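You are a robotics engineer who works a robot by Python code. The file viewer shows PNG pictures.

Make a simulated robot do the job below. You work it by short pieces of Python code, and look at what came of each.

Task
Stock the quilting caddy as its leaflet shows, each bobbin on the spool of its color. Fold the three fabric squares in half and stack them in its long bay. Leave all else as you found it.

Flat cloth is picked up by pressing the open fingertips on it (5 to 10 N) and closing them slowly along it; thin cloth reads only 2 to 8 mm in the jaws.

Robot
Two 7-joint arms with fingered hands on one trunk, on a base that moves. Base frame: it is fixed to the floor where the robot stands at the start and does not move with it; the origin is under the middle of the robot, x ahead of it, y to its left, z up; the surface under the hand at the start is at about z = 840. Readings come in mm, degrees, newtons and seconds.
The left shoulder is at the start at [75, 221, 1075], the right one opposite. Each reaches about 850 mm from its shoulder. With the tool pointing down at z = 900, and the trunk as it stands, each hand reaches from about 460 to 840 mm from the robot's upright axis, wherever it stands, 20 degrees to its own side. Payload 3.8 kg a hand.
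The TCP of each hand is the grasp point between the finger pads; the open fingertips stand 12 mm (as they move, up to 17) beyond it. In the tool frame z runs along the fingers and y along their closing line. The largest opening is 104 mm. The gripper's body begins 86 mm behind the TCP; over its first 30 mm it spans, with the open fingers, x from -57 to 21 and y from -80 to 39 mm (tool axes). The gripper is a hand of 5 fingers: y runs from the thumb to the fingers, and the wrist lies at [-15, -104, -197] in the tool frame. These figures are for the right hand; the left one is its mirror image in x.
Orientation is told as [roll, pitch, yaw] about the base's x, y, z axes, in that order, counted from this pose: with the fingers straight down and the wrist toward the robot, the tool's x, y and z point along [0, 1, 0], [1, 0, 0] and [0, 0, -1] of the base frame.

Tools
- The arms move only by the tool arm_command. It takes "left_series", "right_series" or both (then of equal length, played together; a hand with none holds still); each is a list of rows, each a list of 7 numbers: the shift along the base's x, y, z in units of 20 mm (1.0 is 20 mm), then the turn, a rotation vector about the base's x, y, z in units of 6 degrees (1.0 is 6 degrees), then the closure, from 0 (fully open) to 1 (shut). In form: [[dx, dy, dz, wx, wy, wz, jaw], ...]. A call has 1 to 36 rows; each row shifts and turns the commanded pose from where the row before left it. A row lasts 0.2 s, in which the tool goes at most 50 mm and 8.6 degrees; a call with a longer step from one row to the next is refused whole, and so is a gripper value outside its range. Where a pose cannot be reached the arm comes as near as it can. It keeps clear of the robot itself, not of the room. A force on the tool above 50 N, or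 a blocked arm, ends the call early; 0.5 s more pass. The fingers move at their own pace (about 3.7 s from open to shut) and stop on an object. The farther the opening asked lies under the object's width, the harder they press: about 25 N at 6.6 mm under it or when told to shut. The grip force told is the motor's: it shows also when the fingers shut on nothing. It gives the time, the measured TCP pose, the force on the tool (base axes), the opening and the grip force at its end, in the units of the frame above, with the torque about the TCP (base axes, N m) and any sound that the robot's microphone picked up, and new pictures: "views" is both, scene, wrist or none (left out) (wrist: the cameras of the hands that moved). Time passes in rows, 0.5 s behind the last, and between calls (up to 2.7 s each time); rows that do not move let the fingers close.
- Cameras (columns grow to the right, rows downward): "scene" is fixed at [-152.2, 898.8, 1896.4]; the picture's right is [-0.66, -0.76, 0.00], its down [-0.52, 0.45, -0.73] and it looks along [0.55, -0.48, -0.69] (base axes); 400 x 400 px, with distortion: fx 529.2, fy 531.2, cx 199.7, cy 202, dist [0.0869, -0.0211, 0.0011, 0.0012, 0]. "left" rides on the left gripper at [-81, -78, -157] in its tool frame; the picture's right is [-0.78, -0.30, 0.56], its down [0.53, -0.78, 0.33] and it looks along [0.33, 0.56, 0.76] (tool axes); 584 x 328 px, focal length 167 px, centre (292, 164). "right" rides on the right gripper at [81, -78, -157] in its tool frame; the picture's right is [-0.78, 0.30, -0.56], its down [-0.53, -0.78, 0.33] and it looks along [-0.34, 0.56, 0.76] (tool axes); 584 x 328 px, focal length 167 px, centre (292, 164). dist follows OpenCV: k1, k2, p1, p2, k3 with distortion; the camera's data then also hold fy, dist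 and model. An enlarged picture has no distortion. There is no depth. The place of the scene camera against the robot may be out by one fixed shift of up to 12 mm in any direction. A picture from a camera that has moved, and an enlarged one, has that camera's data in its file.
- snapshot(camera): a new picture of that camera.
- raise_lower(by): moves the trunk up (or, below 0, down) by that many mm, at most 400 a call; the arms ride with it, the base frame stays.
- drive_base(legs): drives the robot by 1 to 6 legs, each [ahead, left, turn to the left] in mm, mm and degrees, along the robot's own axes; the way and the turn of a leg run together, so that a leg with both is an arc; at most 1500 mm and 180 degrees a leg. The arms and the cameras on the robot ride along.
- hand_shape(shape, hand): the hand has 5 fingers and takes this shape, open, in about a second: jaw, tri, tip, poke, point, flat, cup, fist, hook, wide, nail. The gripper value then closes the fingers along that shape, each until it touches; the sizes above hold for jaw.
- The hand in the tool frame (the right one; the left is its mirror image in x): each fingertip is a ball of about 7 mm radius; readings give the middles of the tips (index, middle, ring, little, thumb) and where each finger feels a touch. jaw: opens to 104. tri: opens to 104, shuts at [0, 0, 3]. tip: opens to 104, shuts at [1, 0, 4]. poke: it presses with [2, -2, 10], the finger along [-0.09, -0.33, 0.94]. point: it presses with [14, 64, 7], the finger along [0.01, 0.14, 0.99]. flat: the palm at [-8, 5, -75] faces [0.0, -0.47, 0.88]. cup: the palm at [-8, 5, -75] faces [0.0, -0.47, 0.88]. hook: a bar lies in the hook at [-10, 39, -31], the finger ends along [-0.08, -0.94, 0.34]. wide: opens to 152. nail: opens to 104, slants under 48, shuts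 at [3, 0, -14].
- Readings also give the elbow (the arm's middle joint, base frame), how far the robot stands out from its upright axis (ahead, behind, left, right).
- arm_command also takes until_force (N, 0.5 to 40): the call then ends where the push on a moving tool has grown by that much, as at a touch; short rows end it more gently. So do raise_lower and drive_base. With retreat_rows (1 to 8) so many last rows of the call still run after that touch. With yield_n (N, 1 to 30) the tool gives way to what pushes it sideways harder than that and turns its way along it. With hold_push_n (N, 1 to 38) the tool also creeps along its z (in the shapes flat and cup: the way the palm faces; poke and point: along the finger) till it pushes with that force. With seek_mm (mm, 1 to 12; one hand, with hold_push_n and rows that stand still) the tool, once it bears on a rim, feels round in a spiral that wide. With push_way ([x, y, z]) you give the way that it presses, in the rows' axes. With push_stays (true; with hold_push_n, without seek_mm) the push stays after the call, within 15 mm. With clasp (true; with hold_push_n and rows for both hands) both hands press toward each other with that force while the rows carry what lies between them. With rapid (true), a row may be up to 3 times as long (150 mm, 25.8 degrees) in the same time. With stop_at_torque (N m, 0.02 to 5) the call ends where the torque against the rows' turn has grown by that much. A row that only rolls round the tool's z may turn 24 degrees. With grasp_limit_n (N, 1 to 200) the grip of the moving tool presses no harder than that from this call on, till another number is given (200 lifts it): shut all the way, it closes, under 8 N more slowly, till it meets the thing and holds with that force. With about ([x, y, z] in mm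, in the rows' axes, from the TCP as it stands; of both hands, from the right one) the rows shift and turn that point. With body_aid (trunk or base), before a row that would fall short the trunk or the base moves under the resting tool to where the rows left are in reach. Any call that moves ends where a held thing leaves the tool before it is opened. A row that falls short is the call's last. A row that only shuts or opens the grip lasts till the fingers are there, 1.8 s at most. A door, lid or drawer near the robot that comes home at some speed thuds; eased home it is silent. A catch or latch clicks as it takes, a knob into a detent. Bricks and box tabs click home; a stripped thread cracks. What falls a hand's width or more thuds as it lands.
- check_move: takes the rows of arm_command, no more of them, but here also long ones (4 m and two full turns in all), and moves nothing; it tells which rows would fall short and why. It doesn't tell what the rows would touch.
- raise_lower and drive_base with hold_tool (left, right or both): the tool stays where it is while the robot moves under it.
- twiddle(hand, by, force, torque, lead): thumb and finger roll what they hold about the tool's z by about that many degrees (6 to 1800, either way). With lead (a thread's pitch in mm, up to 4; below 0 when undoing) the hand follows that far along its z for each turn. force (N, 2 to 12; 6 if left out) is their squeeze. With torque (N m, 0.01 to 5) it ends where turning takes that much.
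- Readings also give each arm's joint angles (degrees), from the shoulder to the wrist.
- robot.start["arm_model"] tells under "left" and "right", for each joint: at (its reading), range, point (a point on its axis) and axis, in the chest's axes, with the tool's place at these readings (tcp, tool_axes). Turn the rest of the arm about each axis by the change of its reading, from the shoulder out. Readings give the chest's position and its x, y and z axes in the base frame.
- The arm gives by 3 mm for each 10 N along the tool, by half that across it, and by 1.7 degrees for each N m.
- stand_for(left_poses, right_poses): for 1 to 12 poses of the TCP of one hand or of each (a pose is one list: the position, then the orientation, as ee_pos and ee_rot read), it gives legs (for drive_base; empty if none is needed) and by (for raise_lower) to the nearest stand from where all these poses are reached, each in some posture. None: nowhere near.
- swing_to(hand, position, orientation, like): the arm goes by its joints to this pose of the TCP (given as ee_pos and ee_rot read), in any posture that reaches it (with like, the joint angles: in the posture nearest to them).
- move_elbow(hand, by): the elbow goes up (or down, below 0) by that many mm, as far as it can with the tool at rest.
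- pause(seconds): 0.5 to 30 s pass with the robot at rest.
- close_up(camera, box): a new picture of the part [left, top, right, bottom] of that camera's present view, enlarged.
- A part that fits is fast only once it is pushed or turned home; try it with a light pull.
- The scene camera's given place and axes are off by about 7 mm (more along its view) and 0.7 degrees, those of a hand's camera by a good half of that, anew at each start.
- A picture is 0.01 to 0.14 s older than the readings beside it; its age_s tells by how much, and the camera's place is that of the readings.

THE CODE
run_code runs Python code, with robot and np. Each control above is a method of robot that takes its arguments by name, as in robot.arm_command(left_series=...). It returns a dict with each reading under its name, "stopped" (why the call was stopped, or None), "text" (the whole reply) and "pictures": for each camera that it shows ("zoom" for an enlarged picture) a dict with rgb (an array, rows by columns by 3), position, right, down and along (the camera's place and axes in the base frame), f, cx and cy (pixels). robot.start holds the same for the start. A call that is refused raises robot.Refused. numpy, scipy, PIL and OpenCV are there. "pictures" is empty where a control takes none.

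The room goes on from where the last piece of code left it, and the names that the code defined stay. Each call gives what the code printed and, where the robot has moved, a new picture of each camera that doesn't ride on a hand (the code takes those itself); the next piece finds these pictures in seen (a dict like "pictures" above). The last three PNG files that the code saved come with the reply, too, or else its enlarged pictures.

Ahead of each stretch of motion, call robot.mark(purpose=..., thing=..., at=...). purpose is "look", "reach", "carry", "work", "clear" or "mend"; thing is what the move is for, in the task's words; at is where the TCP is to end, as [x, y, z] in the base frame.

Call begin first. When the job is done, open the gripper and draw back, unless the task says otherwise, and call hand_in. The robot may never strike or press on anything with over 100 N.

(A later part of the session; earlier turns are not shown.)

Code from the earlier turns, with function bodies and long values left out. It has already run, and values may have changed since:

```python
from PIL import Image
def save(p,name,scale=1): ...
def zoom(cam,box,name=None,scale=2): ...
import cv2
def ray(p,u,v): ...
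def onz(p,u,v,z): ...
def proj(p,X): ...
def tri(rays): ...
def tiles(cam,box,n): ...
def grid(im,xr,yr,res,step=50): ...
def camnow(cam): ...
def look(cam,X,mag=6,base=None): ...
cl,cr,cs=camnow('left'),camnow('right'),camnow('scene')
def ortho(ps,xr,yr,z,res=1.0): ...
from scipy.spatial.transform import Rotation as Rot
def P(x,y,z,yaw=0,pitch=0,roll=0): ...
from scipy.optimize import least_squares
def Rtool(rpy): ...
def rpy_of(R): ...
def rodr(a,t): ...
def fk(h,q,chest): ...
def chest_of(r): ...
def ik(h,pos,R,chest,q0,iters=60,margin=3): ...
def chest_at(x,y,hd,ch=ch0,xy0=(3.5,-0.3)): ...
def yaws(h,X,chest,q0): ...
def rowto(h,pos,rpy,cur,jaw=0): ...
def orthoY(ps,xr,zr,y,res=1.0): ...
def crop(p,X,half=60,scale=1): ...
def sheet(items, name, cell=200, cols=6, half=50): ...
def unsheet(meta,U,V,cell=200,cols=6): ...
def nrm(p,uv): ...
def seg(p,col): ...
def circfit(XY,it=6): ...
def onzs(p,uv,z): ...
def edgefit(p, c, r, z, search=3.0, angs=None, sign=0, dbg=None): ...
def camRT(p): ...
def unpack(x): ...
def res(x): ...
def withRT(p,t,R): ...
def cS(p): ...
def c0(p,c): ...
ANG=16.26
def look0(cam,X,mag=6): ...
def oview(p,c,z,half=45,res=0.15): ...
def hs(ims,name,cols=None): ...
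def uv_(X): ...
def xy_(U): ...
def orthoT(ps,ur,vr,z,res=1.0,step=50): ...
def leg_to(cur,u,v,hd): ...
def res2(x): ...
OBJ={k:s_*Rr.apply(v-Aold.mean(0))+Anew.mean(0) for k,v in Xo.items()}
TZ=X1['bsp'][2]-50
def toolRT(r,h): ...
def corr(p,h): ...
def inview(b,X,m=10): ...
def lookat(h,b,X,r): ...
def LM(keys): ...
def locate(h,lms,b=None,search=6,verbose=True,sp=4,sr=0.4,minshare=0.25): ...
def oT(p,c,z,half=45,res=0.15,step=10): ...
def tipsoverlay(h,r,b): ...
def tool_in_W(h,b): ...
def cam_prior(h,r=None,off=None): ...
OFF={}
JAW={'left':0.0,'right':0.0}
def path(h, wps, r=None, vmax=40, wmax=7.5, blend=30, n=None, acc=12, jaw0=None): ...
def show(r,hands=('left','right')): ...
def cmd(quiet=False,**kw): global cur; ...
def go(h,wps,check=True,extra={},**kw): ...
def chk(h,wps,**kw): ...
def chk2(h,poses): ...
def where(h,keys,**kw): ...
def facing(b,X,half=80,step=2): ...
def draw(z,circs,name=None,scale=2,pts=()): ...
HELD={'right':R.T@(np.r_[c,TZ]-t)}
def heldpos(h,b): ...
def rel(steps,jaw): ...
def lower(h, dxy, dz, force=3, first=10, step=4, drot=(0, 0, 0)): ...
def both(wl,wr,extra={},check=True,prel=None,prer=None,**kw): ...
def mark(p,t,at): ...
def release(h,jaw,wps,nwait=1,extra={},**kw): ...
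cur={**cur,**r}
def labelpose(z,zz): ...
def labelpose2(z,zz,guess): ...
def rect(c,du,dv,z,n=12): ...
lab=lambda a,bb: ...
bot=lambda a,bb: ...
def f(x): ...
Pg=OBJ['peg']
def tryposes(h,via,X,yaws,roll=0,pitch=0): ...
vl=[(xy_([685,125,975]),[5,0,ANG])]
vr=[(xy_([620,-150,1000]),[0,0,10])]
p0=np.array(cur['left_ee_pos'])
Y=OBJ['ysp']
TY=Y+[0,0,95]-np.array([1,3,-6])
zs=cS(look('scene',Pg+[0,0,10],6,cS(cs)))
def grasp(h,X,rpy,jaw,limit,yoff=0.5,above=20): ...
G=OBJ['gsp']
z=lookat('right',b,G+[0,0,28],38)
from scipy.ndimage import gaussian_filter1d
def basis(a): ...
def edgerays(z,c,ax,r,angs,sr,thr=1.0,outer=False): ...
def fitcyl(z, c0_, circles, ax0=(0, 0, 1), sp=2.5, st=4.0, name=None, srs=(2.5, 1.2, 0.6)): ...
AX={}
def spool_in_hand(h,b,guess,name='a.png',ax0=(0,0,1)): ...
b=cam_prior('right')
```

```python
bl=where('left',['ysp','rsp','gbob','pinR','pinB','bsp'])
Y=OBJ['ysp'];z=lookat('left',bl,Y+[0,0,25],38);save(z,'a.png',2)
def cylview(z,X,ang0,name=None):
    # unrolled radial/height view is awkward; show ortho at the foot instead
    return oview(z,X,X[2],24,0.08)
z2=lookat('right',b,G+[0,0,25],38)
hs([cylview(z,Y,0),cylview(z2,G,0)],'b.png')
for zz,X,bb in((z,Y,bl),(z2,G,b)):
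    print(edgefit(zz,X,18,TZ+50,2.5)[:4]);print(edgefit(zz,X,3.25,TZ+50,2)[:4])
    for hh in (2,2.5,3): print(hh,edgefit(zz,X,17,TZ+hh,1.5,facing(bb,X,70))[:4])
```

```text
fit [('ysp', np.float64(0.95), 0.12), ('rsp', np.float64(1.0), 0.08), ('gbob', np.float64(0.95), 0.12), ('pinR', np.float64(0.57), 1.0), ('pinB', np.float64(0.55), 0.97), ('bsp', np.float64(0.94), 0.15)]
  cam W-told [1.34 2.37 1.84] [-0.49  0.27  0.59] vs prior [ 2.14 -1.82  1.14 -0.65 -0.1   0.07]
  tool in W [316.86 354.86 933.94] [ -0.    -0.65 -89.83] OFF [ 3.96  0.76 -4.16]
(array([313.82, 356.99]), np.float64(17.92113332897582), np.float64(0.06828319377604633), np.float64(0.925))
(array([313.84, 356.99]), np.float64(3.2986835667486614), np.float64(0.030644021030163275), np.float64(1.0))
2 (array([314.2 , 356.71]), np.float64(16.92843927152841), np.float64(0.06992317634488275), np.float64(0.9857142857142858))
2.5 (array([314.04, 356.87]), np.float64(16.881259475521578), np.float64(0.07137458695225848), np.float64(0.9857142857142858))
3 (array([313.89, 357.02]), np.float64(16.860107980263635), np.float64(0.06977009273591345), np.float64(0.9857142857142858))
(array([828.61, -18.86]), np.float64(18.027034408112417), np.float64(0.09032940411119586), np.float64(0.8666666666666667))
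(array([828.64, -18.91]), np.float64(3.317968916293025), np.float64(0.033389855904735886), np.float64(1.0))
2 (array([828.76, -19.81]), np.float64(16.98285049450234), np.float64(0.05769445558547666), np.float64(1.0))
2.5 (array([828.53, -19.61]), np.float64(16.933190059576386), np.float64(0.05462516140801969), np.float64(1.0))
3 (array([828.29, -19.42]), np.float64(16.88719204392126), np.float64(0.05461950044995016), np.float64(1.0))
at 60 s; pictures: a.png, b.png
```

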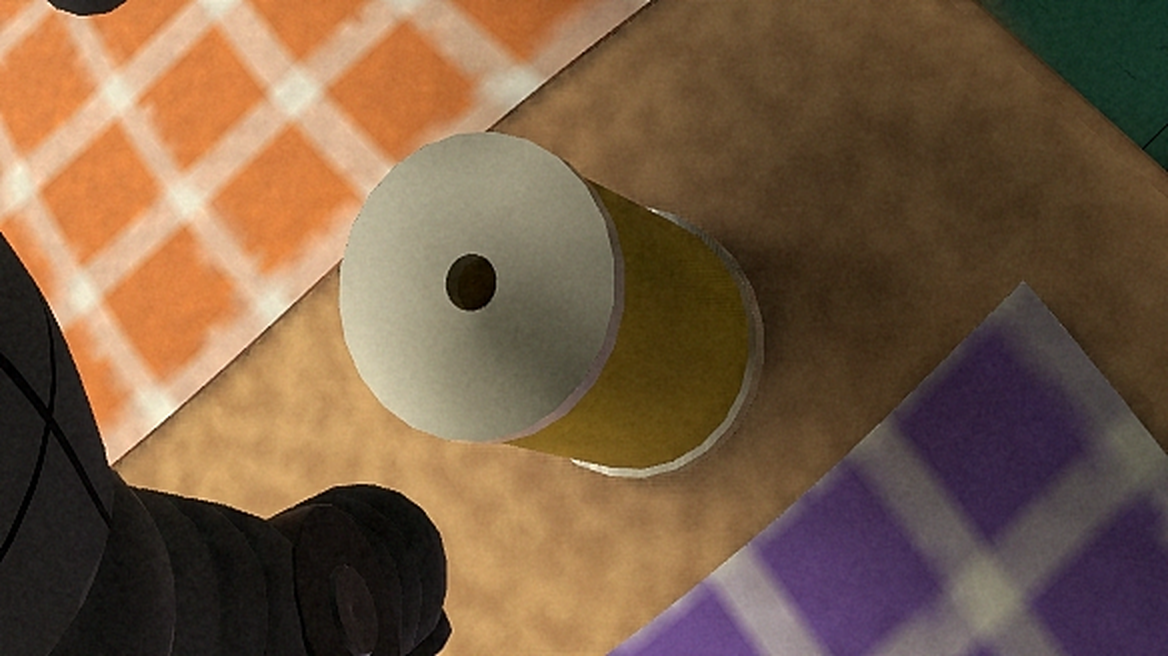

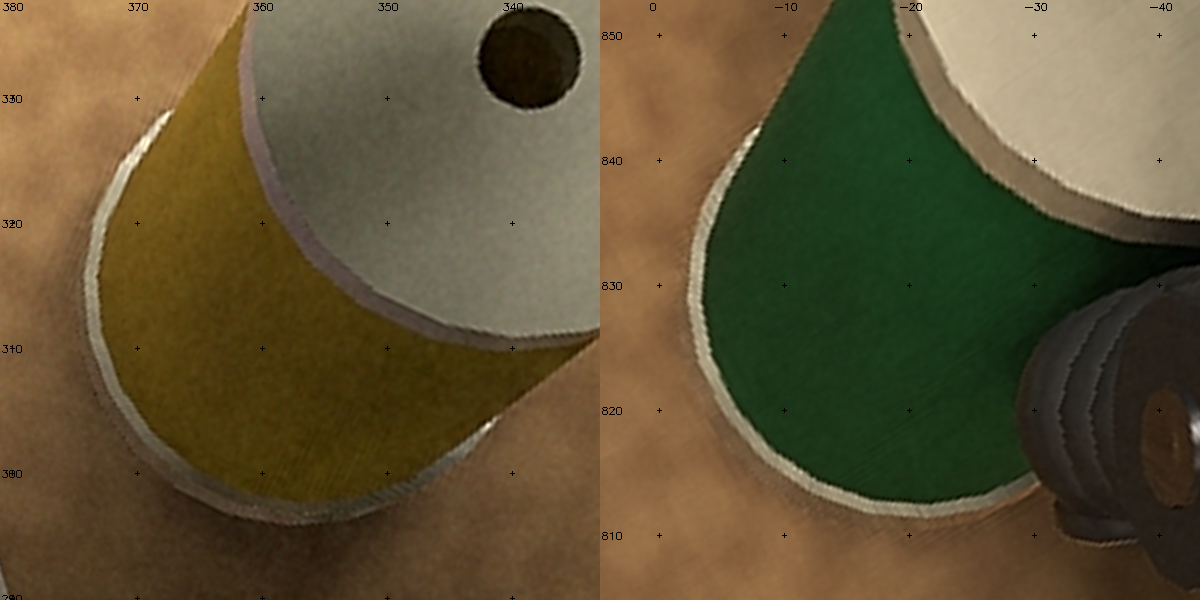

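```python
def spool_in_hand(h,b,guess,name='a.png',ax0=(0,0,1)):
    z=lookat(h,b,guess+[0,0,27],40);fa=facing(b,guess,65)
    c,ax=fitcyl(z,np.array(guess,float),[(50,17.95,facing(b,guess,100,3)+180),(47,17.95,fa),(50,3.3,None),(3,16.9,fa)],ax0=ax0,name=name,sp=1.5)
    t,R=tool_in_W(h,b);HELD[h]=R.T@(c-t);AX[h]=R.T@ax;print('  in tool',HELD[h],np.degrees(AX[h][:2]));return c,ax
b=cam_prior('right');c,ax=spool_in_hand('right',b,np.array([828.4,-19.3,TZ]),None)
def upright_rpy(h,yaw):
    R=Rtool([0,0,yaw]);a=R@AX[h];w=np.cross(a,[0,0,1]);return list(rpy_of(Rot.from_rotvec(w).as_matrix()@R))
PG=OBJ['pinG'];mark('carry','green spool',PG+[0,0,38]);p0=np.array(cur['right_ee_pos'])
OFF['right']=np.array([-2.5,5.5,0.3]);rp=upright_rpy('right',24)
T=PG+[0,0,70+26]-Rtool(rp)@HELD['right']-OFF['right']
r=go('right',[(p0+[0,0,105],None),(T+[15,-80,8],rp),(T,None)],blend=40)
b=where('right',['pinY','pinG','pinB','pinR','gbob','rsp']);c,ax=spool_in_hand('right',b,heldpos('right',b),ax0=tool_in_W('right',b)[1]@AX['right'])
print(c-PG)
z=lookat('right',b,PG+[0,0,80],30);draw(z,[(c,18,(255,0,255))],'b.png',pts=[(PG+[0,0,70],(255,0,0))]);
```

```text
cyl bottom [828.11 -19.39 838.15] tilt xy [0.24 0.87] inliers [(52, 61, -0.02), (65, 65, 0.02), (120, 120, 0.0), (65, 65, -0.0)]
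  in tool [ 0.87  0.54 37.11] [0.34 0.32]
t 63.9 stopped None {}
  right [680.2, 296.2, 986.7] [0.5, -0.2, 24.0] F [-0.1, 0.0, -0.4] open 24.3 grip 11.4 elbow [487.1, -63.2, 1099.0] q [106.4, 25.4, -76.9, 85.5, -116.9, 80.9, -128.9]
  * right_touch: [[7.0, 15.9, 4.0], [-7.3, 12.3, 3.9], -, -, [2.3, -17.8, 4.1]]
  * right joints allow a turn about the tool's z of: [90.0, -30.0]
  fit [('pinY', np.float64(0.82), 0.18), ('pinG', np.float64(0.99), 0.12), ('pinB', np.float64(0.99), 0.1), ('pinR', np.float64(1.0), 0.08), ('gbob', np.float64(1.0), 0.06)]
  cam W-told [-3.68 -0.15 -0.31] [0.23 0.49 0.51] vs prior [-0.24 -2.18 -0.27  0.17  0.17 -0.06]
  tool in W [676.95 299.88 986.3 ] [ 0.72 -0.11 23.94] OFF [-3.25  3.68 -0.4 ]
  cyl bottom [676.78 301.45 949.21] tilt xy [ 1.14 -0.32] inliers [(52, 58, -0.02), (65, 65, 0.02), (120, 120, -0.0), (65, 65, -0.01)]
  in tool [ 1.04  0.41 37.1 ] [-0.03  1.02]
[-1.75 -0.89 95.57]
at 64 s; pictures: scene, a.png, b.png
```

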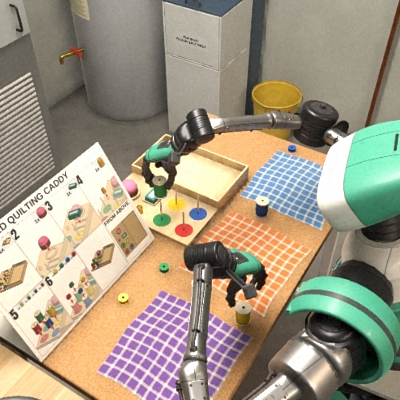

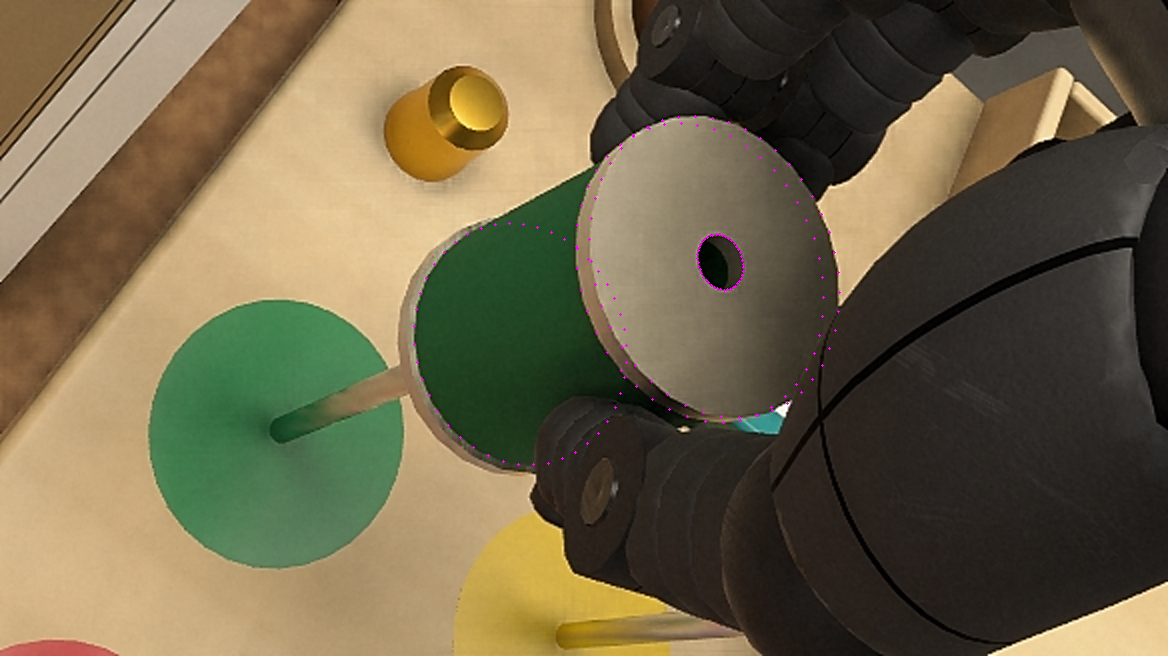

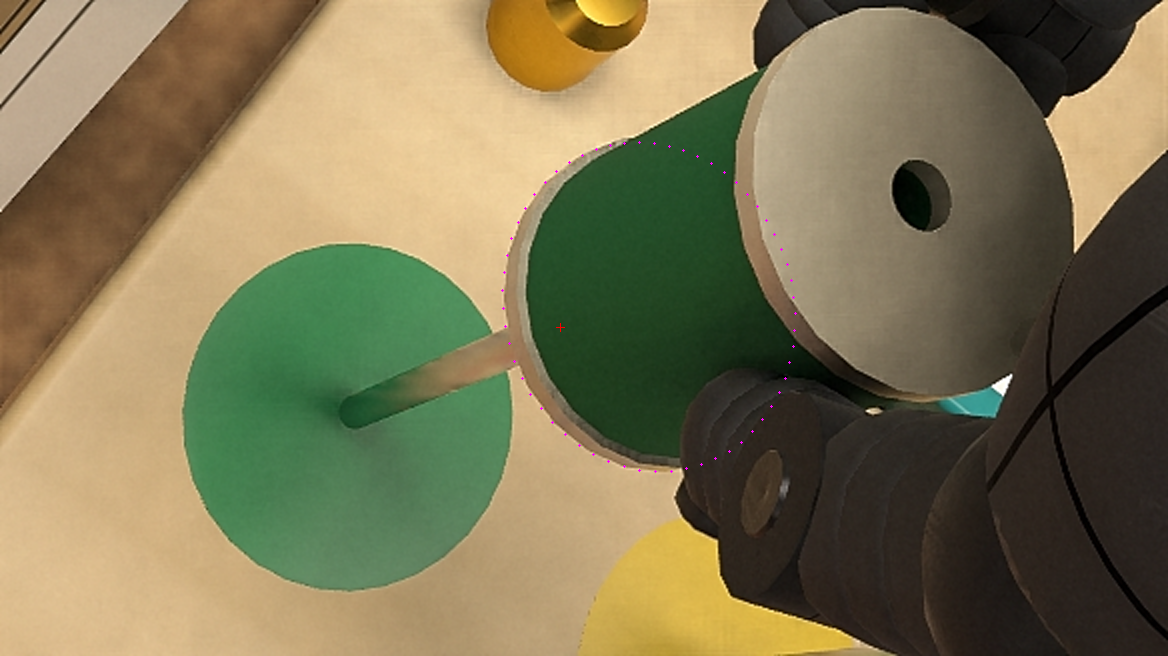

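```python
def seat(h,b,c,ax,target,force=3.5,first=10,over=1.5,step=5,tilt=True):
    t,R=tool_in_W(h,b);w=np.cross(ax,[0,0,1]) if tilt else np.zeros(3)
    c2=t+Rot.from_rotvec(w).apply(c-t);d=target-c2;print('  shift',d,'turn',np.degrees(w))
    dz=-d[2]+over;st_=[(d[0]/2,d[1]/2,-first/2,*(np.degrees(w)/2))]*2
    rest=dz-first-6;n=max(int(np.ceil(rest/step)),1);st_+=[(0,0,-rest/n)]*n+[(0,0,-3),(0,0,-2),(0,0,-1)]
    r=cmd(**{h+'_series':rel(st_,JAW[h])},until_force=force)
    tt,Rt=toolRT(cur,h);print('  underside above its seat',(tt+OFF[h]+Rt@HELD[h]-target));return r
r=seat('right',b,c,ax,PG)
b=cam_prior('right');z=lookat('right',b,PG+[0,0,30],45);save(z,'a.png',2)
```

```text
shift [  1.01   1.09 -95.56] turn [-0.32 -1.14  0.  ]
t 68.5 stopped None {}
  right [681.4, 297.1, 890.7] [0.0, -1.3, 24.1] F [0.2, -0.1, 2.0] open 26.1 grip 8.3 elbow [487.0, -73.1, 1057.9] q [98.3, 27.4, -82.5, 89.4, -125.5, 72.6, -123.5]
  * right_touch: [[6.5, 14.1, 3.9], [-7.3, 13.0, 2.9], -, -, [1.1, -17.4, 3.0]]
  * right joints allow a turn about the tool's z of: [100.0, -30.0]
  underside above its seat [ 0.35 -0.1  -0.43]
at 69 s; pictures: scene, a.png
```

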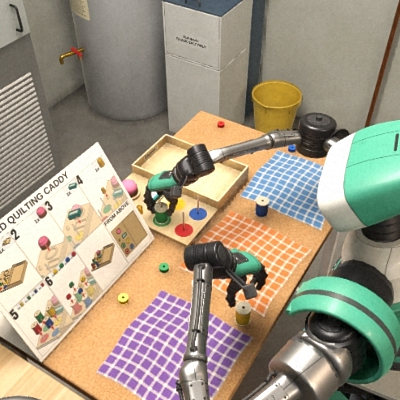

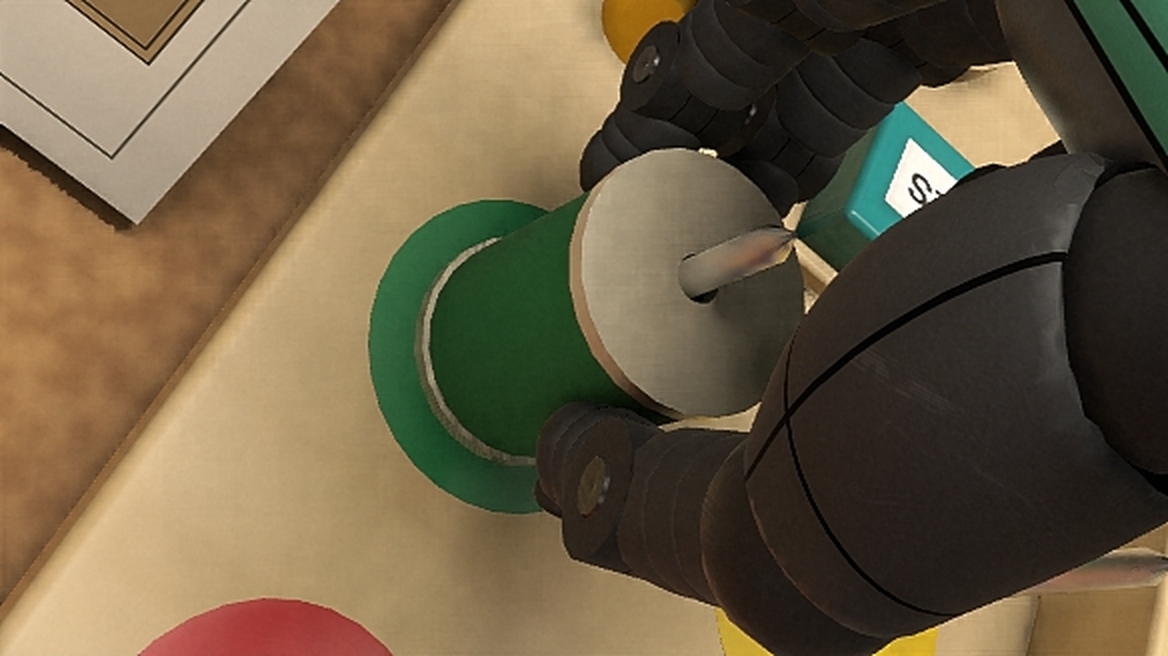

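```python
p0=np.array(cur['right_ee_pos']);Bs=OBJ['bsp'];TB=Bs+[0,0,85]-np.array([-3,3,0])
mark('clear','green spool',TB)
r=release('right',0.52,[(p0+[0,0,80],None),(TB+[15,25,40],[0,0,36],0.44),(TB,[0,0,38],0.44)],blend=30)
b=where('right',['bsp','pinB','pinR','pinY'])
```

```text
t 72.7 stopped None {}
  right [525.8, 67.4, 921.6] [0.0, 0.1, 37.8] F [0.1, 0.2, 0.0] open 56.7 grip 0.0 elbow [321.0, -307.1, 1078.0] q [93.8, 86.0, -71.0, 141.4, -104.0, 66.1, -143.1]
  * right joints allow a turn about the tool's z of: [10.0, -20.0]
  fit [('bsp', np.float64(0.93), 0.11), ('pinB', np.float64(0.99), 0.1), ('pinR', np.float64(1.0), 0.1), ('pinY', np.float64(0.89), 0.15)]
  cam W-told [-2.84 -1.55 -1.15] [0.15 0.24 0.43] vs prior [ 0.73 -1.38  0.05  0.2  -0.03 -0.08]
  tool in W [523.35  70.07 921.27] [ 0.13 -0.05 37.72] OFF [-2.45  2.67 -0.33]
at 73 s; pictures: scene, 445_zoom.png, 446_zoom.png, 447_zoom.png
```

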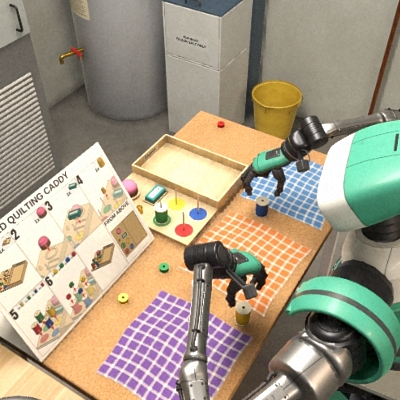

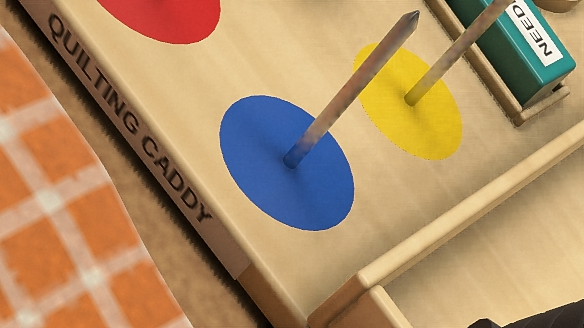

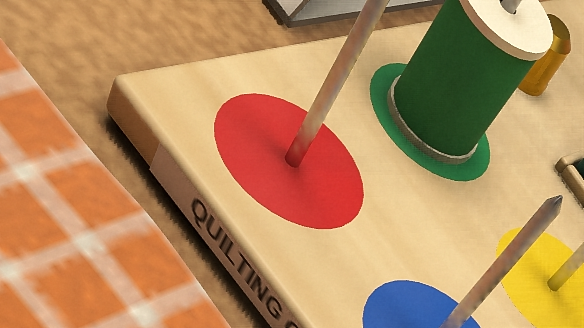

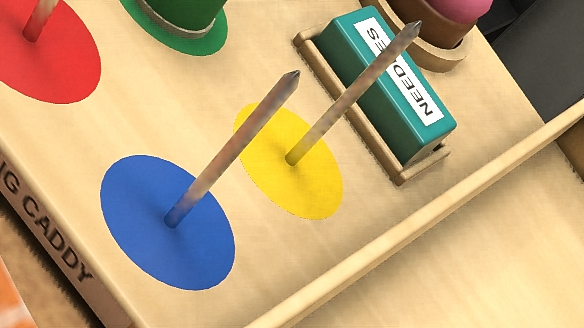

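```python
mark('reach','blue spool',Bs+[0,0,39])
r=grasp('right',Bs+[0,0,39],[0,0,40],0.46,12,yoff=1.0,above=25)
b=cam_prior('right');c,ax=spool_in_hand('right',b,Bs,None)
assert r['right_opening']>18 and np.linalg.norm(ax[:2])<0.08
PB=OBJ['pinB'];mark('carry','blue spool',PB+[0,0,39]);p0=np.array(cur['right_ee_pos'])
OFF['right']=np.array([-2.9,3.3,-0.4]);rp=upright_rpy('right',30)
T=PB+[0,0,70+16]-Rtool(rp)@HELD['right']-OFF['right']
r=go('right',[(p0+[3,3,95],None),(T+[-35,-45,8],rp),(T,None)],blend=30)
b=where('right',['pinY','pinG','pinB','pinR','gbob','rsp']);c,ax=spool_in_hand('right',b,heldpos('right',b),ax0=tool_in_W('right',b)[1]@AX['right'])
print(c-PB)
```

```text
t 76.2 stopped None {}
  right [525.3, 67.2, 875.8] [-0.1, 0.3, 40.3] F [0.0, 0.1, 0.0] open 26.7 grip 9.0 elbow [316.1, -309.1, 1072.1] q [87.8, 87.0, -75.1, 141.6, -111.1, 59.2, -144.6]
  * right_touch: [[7.9, 14.4, 4.1], [-6.3, 13.6, 3.1], -, -, [1.3, -16.9, 3.1]]
  * right joints allow a turn about the tool's z of: [10.0, -10.0]
  cyl bottom [522.73  69.69 837.97] tilt xy [-0.25  1.09] inliers [(51, 56, -0.04), (58, 65, 0.03), (119, 120, -0.0), (51, 52, -0.02)]
  in tool [ 0.01 -0.02 37.5 ] [0.89 0.22]
t 78.9 stopped None {}
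  right [632.7, 208.6, 977.9] [0.8, -0.5, 30.2] F [-0.2, -0.1, -0.2] open 23.7 grip 12.1 elbow [462.0, -165.0, 1084.2] q [103.3, 45.9, -73.7, 108.8, -111.8, 79.6, -131.9]
  * right_touch: [[8.7, 14.0, 3.8], [-5.3, 12.7, 3.2], -, -, [0.0, -15.7, 3.3]]
  * right joints allow a turn about the tool's z of: [150.0, -30.0]
  fit [('pinY', np.float64(0.82), 0.15), ('pinG', np.float64(0.9), 0.13), ('pinB', np.float64(0.95), 0.1), ('pinR', np.float64(0.98), 0.1), ('gbob', np.float64(1.0), 0.05)]
  cam W-told [-4.12 -0.88 -0.48] [0.17 0.27 0.48] vs prior [-0.41 -0.52  0.68  0.21 -0.01 -0.05]
  tool in W [629.41 211.87 978.11] [ 0.98 -0.62 30.14] OFF [-3.29  3.27  0.21]
  cyl bottom [629.33 212.57 940.24] tilt xy [-0.39  0.67] inliers [(60, 63, -0.04), (56, 65, 0.02), (120, 120, 0.01), (60, 65, -0.0)]
  in tool [-0.   -0.12 37.88] [1.75 0.62]
[-0.06 -0.53 86.6 ]
at 79 s; pictures: scene, a.png
```

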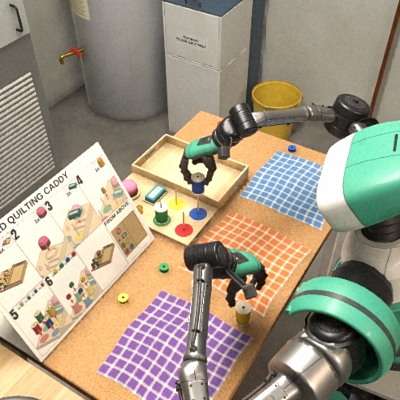

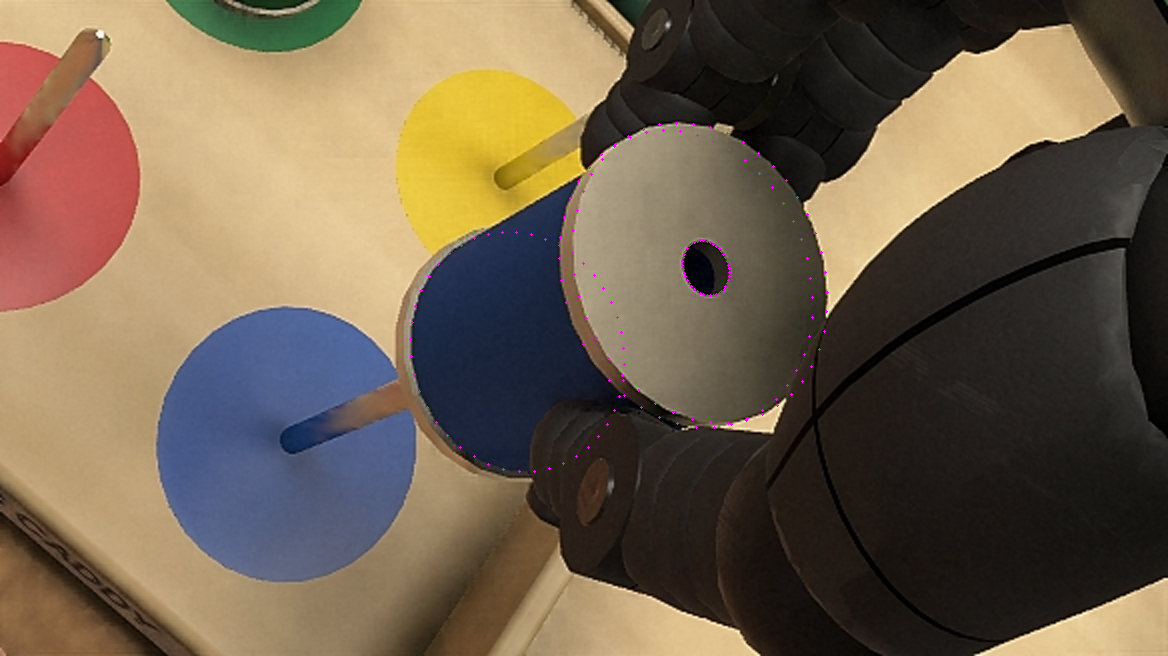

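```python
def seated(h,target,tol=2.0):
    tt,Rt=toolRT(cur,h);return (tt+OFF[h]+Rt@HELD[h]-target)[2]<tol
r=seat('right',b,c,ax,PB,first=8)
assert seated('right',PB)
b=cam_prior('right');z=lookat('right',b,PB+[0,0,30],45);save(z,'a.png',2)
p0=np.array(cur['right_ee_pos']);Rb=OBJ['rbob'];TR=Rb+[0,0,55]-np.array([0,6,0])
mark('clear','blue spool',TR)
r=release('right',0.52,[(p0+[0,0,80],None),(TR+[-40,50,60],[0,0,-4],0.55),(TR,[0,0,-7],0.55)],blend=35)
bl=where('left',['ysp','rsp','gbob']);save(bl,'b.png',2)
```

```text
shift [  0.32   0.08 -86.61] turn [ 0.67  0.39 -0.  ]
t 83.2 stopped None {}
  right [632.9, 208.9, 891.5] [1.5, -0.4, 29.9] F [0.3, -0.2, 1.6] open 23.7 grip 11.8 elbow [455.9, -174.0, 1049.1] q [94.7, 48.1, -78.4, 111.5, -120.9, 71.4, -128.2]
  * right_touch: [[7.2, 13.6, 4.2], [-6.2, 13.2, 4.2], -, -, [1.8, -16.8, 3.3]]
  * right joints allow a turn about the tool's z of: [320.0, -30.0]
  underside above its seat [-0.16  0.    0.2 ]
t 88.3 stopped None {}
  right [899.8, -136.8, 891.6] [-0.2, 0.1, -7.1] F [-0.2, -0.1, 0.1] open 47.7 grip 0.0 elbow [467.0, -154.8, 1064.8] q [98.4, 43.8, -72.9, 37.1, -113.5, 60.0, -162.8]
  * right joints allow a turn about the tool's z of: [40.0, 0.0]
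  fit [('ysp', np.float64(0.97), 0.1), ('rsp', np.float64(1.0), 0.08), ('gbob', np.float64(0.97), 0.1)]
  cam W-told [1.43 2.36 2.12] [-0.47  0.3   0.62] vs prior [-0.39  1.66 -0.76 -0.63 -0.09  0.09]
  tool in W [316.85 354.87 934.17] [ -0.01  -0.63 -89.81] OFF [ 3.95  0.77 -3.93]
at 88 s; pictures: scene, a.png, b.png
```

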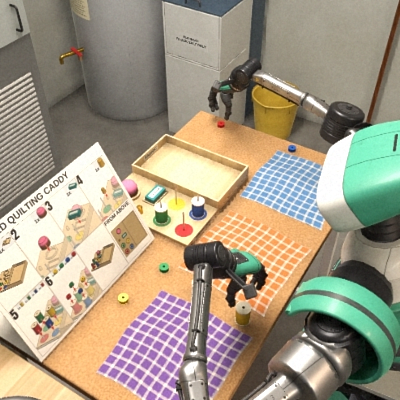

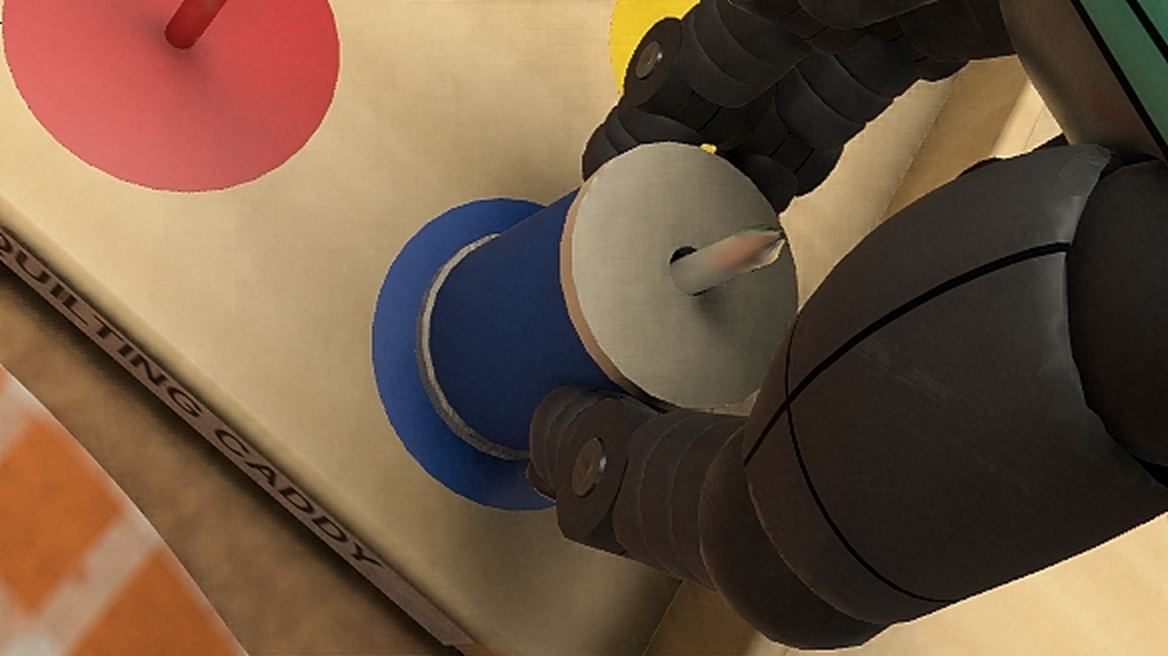

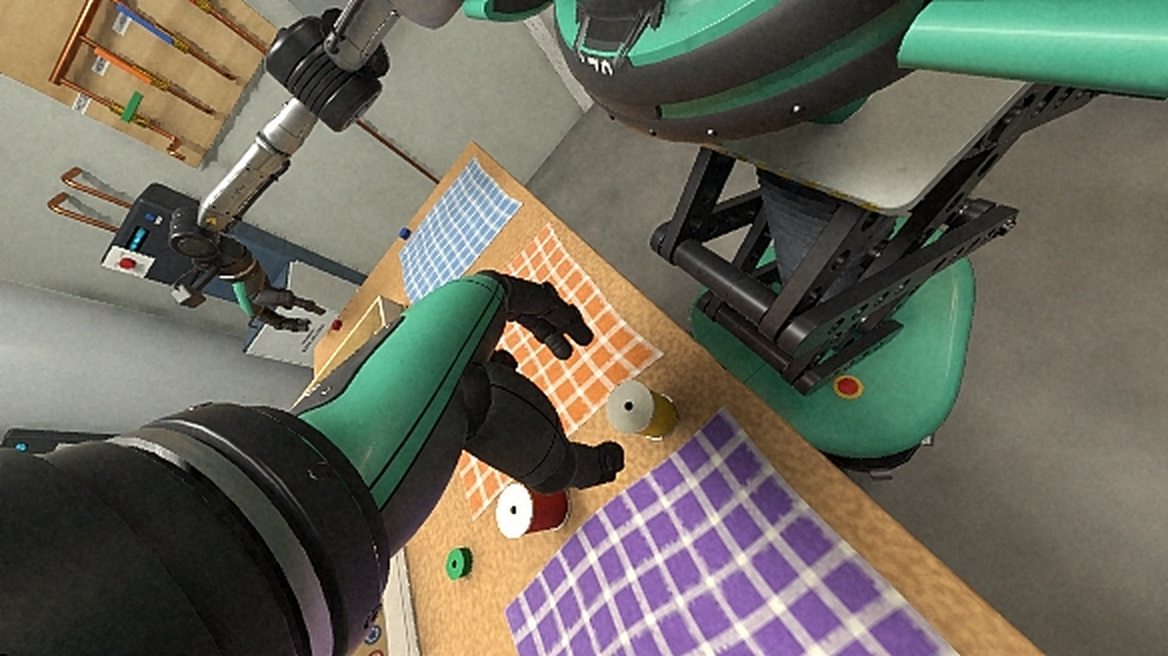

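```python
body1=withRT(zoom('left',[310,30,530,200]),*camRT(bl));save(body1,'b.png',2)
mark('reach','yellow spool',Y+[0,0,39])
r=grasp('left',Y+[0,0,39],[0,0.5,-91],0.46,12,yoff=0.5,above=30)
b=cam_prior('left');c,ax=spool_in_hand('left',b,Y,None)
body2=withRT(zoom('left',[310,30,530,200]),*camRT(b));save(body2,'c.png',2)
assert r['left_opening']>18 and np.linalg.norm(ax[:2])<0.08
PY=OBJ['pinY'];mark('carry','yellow spool',PY+[0,0,39]);p0=np.array(cur['left_ee_pos'])
OFF['left']=np.array([1.8,4.2,-6.4]);rp=upright_rpy('left',-5)
T=PY+[0,0,70+16]-Rtool(rp)@HELD['left']-OFF['left']
r=go('left',[(p0+[5,0,85],None),(xy_([520,200,992]),[0,0,-55]),(T+xy_([-60,45,8]),rp),(T,None)],blend=30)
b=where('left',['pinY','pinG','pinB','pinR']);c,ax=spool_in_hand('left',b,heldpos('left',b),ax0=tool_in_W('left',b)[1]@AX['left'])
print(c-PY)
```

```text
t 91.9 stopped None {}
  left [309.8, 356.1, 879.9] [0.3, 0.3, -90.9] F [0.0, 0.0, 0.6] open 24.3 grip 9.1 elbow [79.0, 677.0, 1055.2] q [81.3, 78.8, -67.0, 142.0, 115.2, -68.2, -48.6]
  * left_touch: [[-5.9, 13.2, 4.3], [7.2, 14.8, 2.7], -, -, [-0.2, -15.9, 2.6]]
  * left joints allow a turn about the tool's z of: [170.0, 0.0]
  cyl bottom [310.35 360.3  841.69] tilt xy [ 2.51 -1.39] inliers [(32, 50, -0.03), (52, 60, -0.03), (120, 120, -0.01), (63, 65, 0.02)]
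  in tool [-3.63 -3.2  34.28] [2.83 1.05]
t 96.2 stopped None {}
  left [699.1, 231.3, 981.4] [2.8, -0.7, -5.1] F [0.2, 0.3, -0.2] open 24.6 grip 11.5 elbow [354.0, 465.0, 1120.3] q [111.0, 6.4, -83.5, 69.1, 67.3, -73.6, 43.6]
  * left_touch: [[-6.4, 13.2, 4.2], [8.3, 14.3, 4.6], -, -, [0.4, -16.6, 2.9]]
  * left joints allow a turn about the tool's z of: [70.0, -60.0]
  fit [('pinY', np.float64(0.98), 0.09), ('pinG', np.float64(0.88), 0.11), ('pinB', np.float64(0.85), 0.15), ('pinR', np.float64(1.0), 0.09)]
  cam W-told [ 3.17 -0.07  0.8 ] [-0.35  0.11  0.57] vs prior [ 0.86 -1.48  0.27  0.06 -0.17  0.07]
  tool in W [702.13 234.27 975.61] [ 2.87 -0.86 -5.04] OFF [ 3.03  2.97 -5.79]
  cyl bottom [698.85 233.81 941.41] tilt xy [ 0.5  -0.76] inliers [(27, 48, -0.08), (50, 59, -0.02), (120, 120, -0.0), (61, 63, 0.02)]
  in tool [-2.46 -3.74 34.07] [2.16 1.43]
[ 0.27  0.61 87.77]
at 96 s; pictures: scene, b.png, c.png, a.png
```

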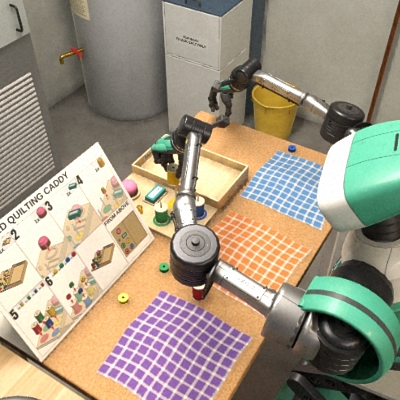

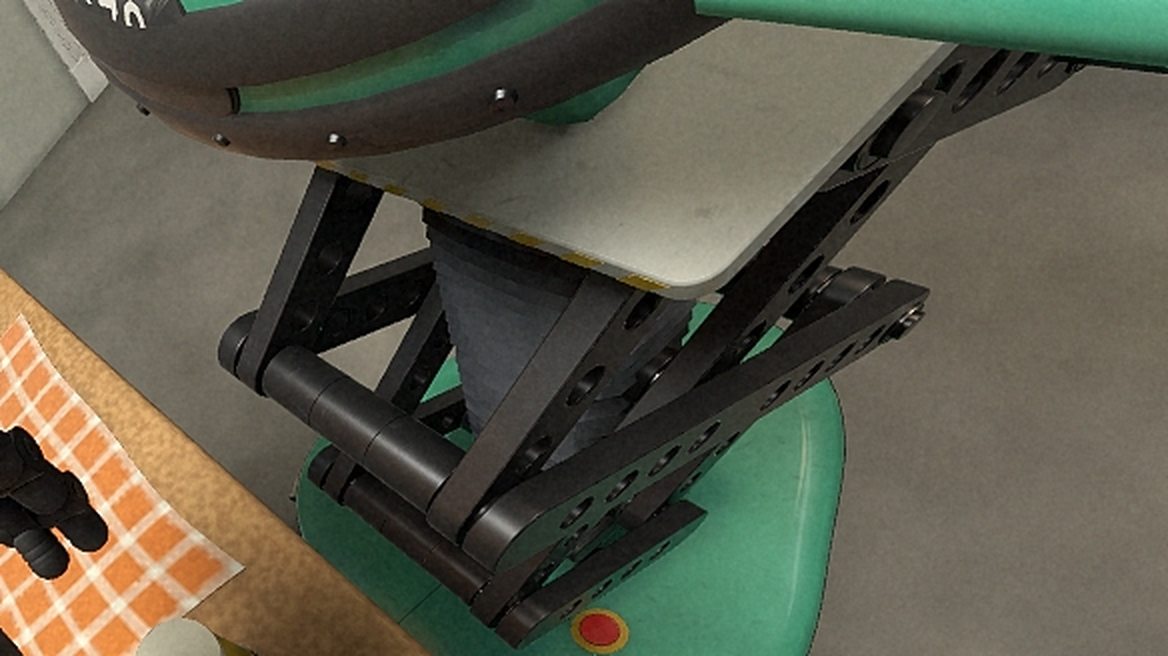

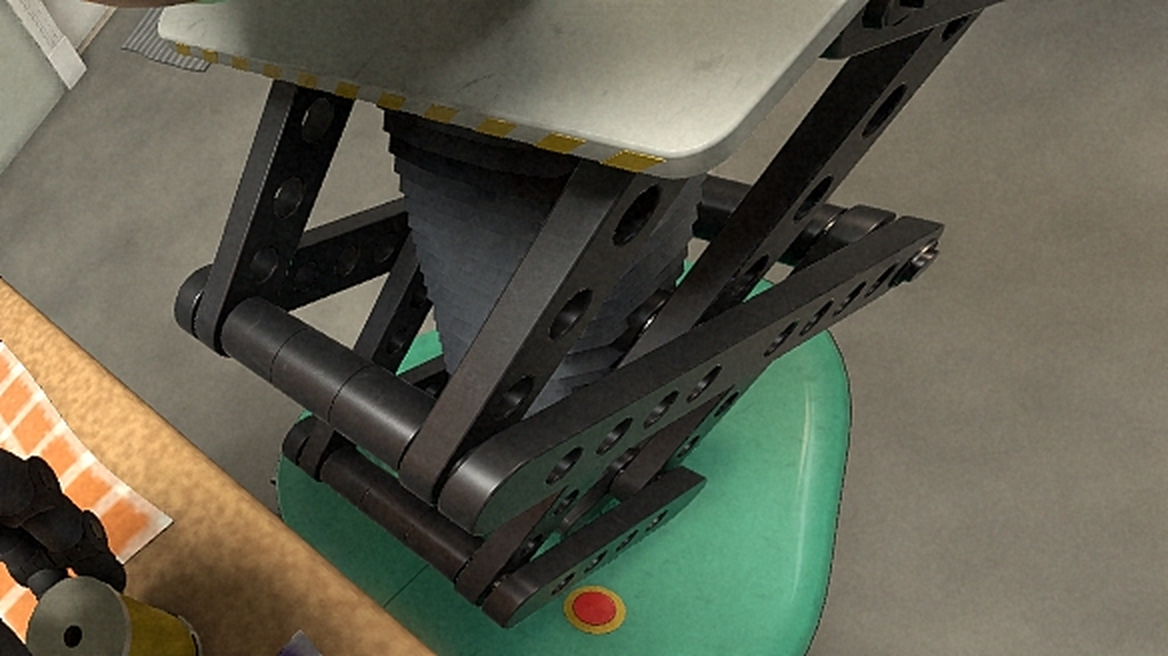

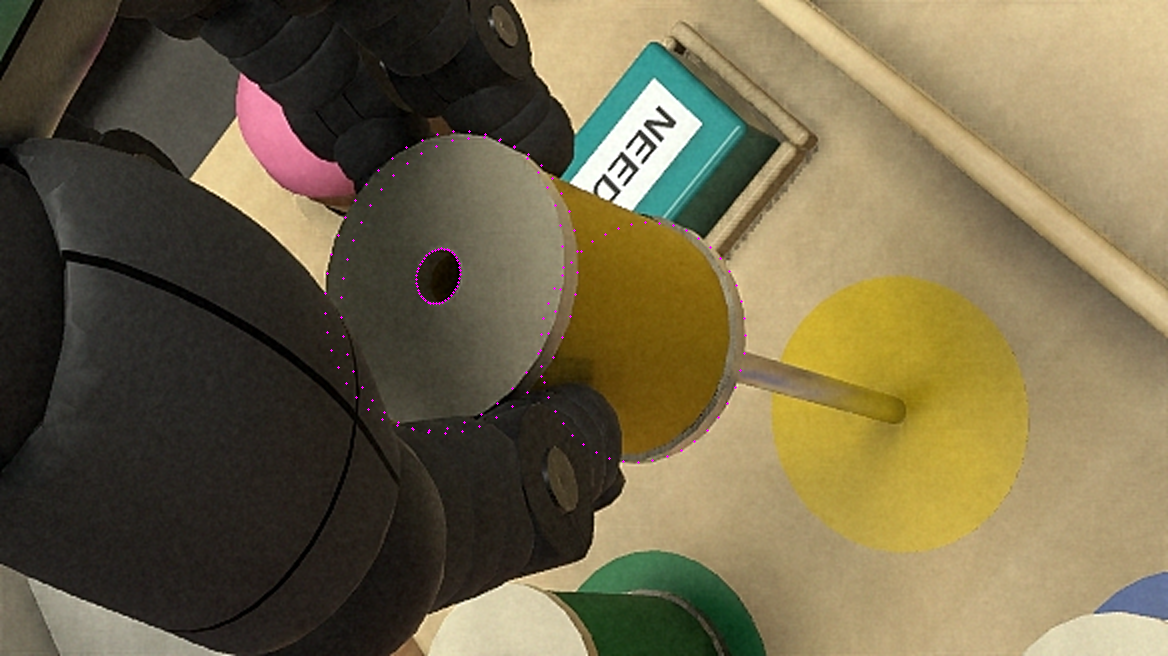

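```python
def edgerays(z,c,ax,r,angs,sr,thr=1.0,mode=None,col=None):
    img=np.asarray(z['rgb']).astype(np.float32);H,W=img.shape[:2];ax,e1,e2=basis(ax);a=np.radians(angs)
    rr=np.linspace(r-sr,r+sr,61);D=np.outer(np.cos(a),e1)+np.outer(np.sin(a),e2)
    Pp=c+D[:,None,:]*rr[None,:,None];uv=(proj(z,Pp)-0.5).astype(np.float32)
    ok=((uv[...,0]>1)&(uv[...,0]<W-2)&(uv[...,1]>1)&(uv[...,1]<H-2)).all(1)
    pr_=cv2.remap(img,uv[...,0],uv[...,1],cv2.INTER_LINEAR);dr=rr[1]-rr[0]
    if mode is None:
        g=np.linalg.norm(gaussian_filter1d(pr_,0.12/dr,axis=1,order=1),axis=2)/dr;lim=30*thr
    else:
        # opponent-colour strength along the thread's own hue, falling (-1) or rising (+1) outward
        ch=pr_-pr_.mean(2,keepdims=True);cd=col-col.mean();cd/=np.linalg.norm(cd)
        s=(ch@cd)/(pr_.mean(2)+25);g=mode*gaussian_filter1d(s,0.12/dr,axis=1,order=1)/dr;lim=0.25
    k=g.argmax(1);ok&=(k>1)&(k<59)&(g.max(1)>lim)
    d=Pp[np.arange(len(a)),k][ok]-z['position'];return d/np.linalg.norm(d,axis=1)[:,None]
def fitcyl(z,c0_,circles,ax0=(0,0,1),sp=(2.5,2.5,1.0),st=4.0,name=None,srs=(2.5,1.2,0.6),col=None):
    o=np.array(z['position']);ax0=np.array(ax0,float);x=np.zeros(5);sp=np.array(sp)
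    def pose(x): return c0_+x[:3],Rot.from_rotvec(np.radians([x[3],x[4],0])).apply(ax0)
    for sr in srs:
        c,ax=pose(x);E=[(h,r,edgerays(z,c+ax*h,ax,r,np.arange(0,360,3) if an is None else an,min(sr,r*0.7),mode=md,col=col)) for h,r,an,md in circles]
        def f(x,split=False):
            c,ax=pose(x);out=[]
            for h,r,d in E:
                cc=c+ax*h;Q=o+d*(((cc-o)@ax)/(d@ax))[:,None];out.append(np.linalg.norm(Q-cc,axis=1)-r)
            if split:return out
            e=np.concatenate(out)/0.2;e=np.sign(e)*np.sqrt(np.log1p(e*e))
            return np.r_[e,x[:3]/sp*2,x[3:]/st*2]
        x=least_squares(f,x).x
    c,ax=pose(x);rs=f(x,True)
    print('  cyl bottom',c,'tilt xy',np.degrees(ax[:2]),'inliers',[(int((np.abs(q)<0.25).sum()),len(q),round(float(np.median(q)),2) if len(q) else None) for q in rs])
    if name:
        im=cv2.resize(np.asarray(z['rgb']).astype(np.uint8),None,fx=2,fy=2,interpolation=cv2.INTER_CUBIC);_,e1,e2=basis(ax)
        for h,r,an,md in circles:
            a=np.radians(np.arange(0,360,8) if an is None else an[::3])
            for q in proj(z,c+ax*h+r*(np.outer(np.cos(a),e1)+np.outer(np.sin(a),e2)))*2-0.5: cv2.circle(im,(int(round(q[0])),int(round(q[1]))),1,(255,0,255),-1)
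        Image.fromarray(im).save(name)
    return c,ax
def spool_in_hand(h,b,guess,name='a.png',ax0=(0,0,1)):
    guess=np.array(guess,float);z=lookat(h,b,guess+[0,0,27],40);fa=facing(b,guess,65)
    d=np.array(b['position'])-guess;d[2]=0;d/=np.linalg.norm(d);q=proj(z,guess+17*d+[0,0,22]).astype(int)
    col=np.median(np.asarray(z['rgb'])[q[1]-4:q[1]+5,q[0]-4:q[0]+5].reshape(-1,3),0).astype(float)
    c,ax=fitcyl(z,guess,[(50,17.95,facing(b,guess,100,3)+180,None),(47,17.95,fa,1),(50,3.3,None,None),(3,16.9,fa,-1)],ax0=ax0,name=name,col=col)
    t,R=tool_in_W(h,b);HELD[h]=R.T@(c-t);AX[h]=R.T@ax;print('  in tool',HELD[h],np.degrees(AX[h][:2]));return c,ax
HELD['left']=np.array([0,0,38.2]);AX['left']=np.array([0,0,-1.])
c,ax=spool_in_hand('left',b,heldpos('left',b),ax0=tool_in_W('left',b)[1]@AX['left']);print(c-PY)
```

```text
cyl bottom [702.15 237.14 938.45] tilt xy [-1.27 -2.66] inliers [(42, 50, -0.02), (47, 47, 0.04), (120, 120, 0.02), (64, 65, -0.0)]
  in tool [ 1.   -0.79 37.24] [ 0.11 -0.18]
[ 3.57  3.95 84.81]
at 96 s; pictures: a.png
```

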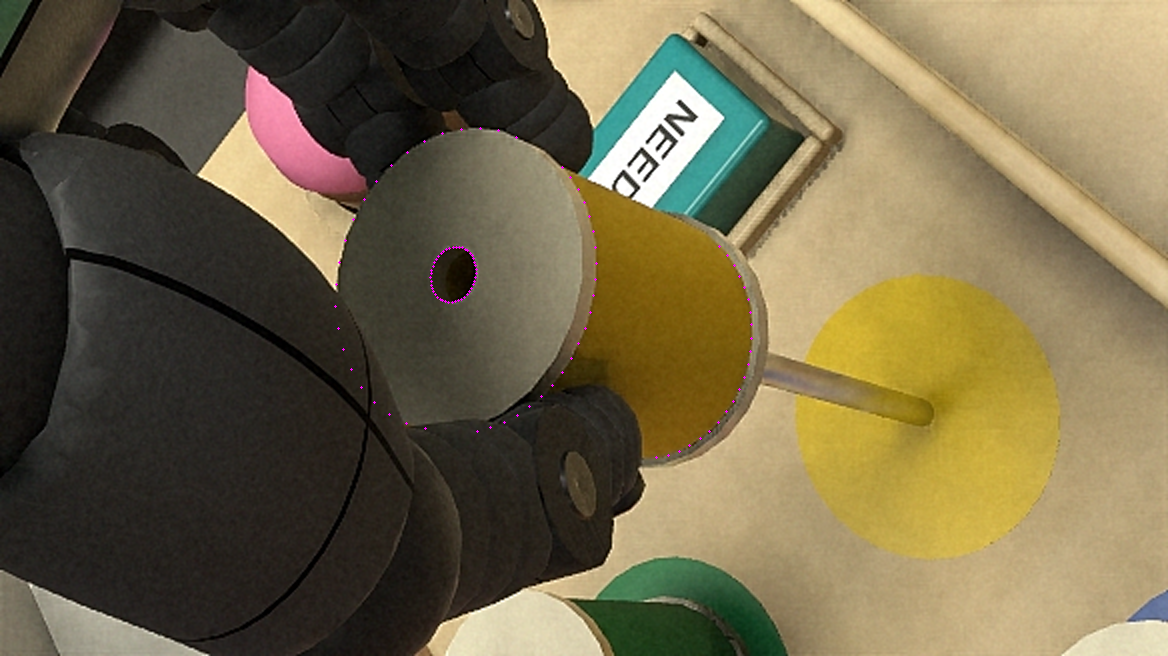

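```python
r=seat('left',b,c,ax,PY,first=6)
b=cam_prior('left');z=lookat('left',b,PY+[0,0,30],45);save(z,'a.png',2)
```

```text
shift [ -2.75  -2.22 -84.73] turn [-2.66  1.27  0.  ]
t 100.5 stopped None {}
  left [696.8, 229.2, 897.0] [-0.2, 0.2, -5.0] F [-0.6, -0.2, 2.7] open 24.6 grip 12.1 elbow [353.9, 478.0, 1078.9] q [103.1, 8.8, -87.1, 72.5, 63.0, -66.5, 48.1]
  * left_touch: [[-5.7, 14.1, 4.3], [8.4, 13.7, 4.2], -, -, [1.5, -17.0, 3.3]]
  * left joints allow a turn about the tool's z of: [70.0, -70.0]
  underside above its seat [ 0.41 -0.08  0.32]
at 100 s; pictures: scene, a.png
```

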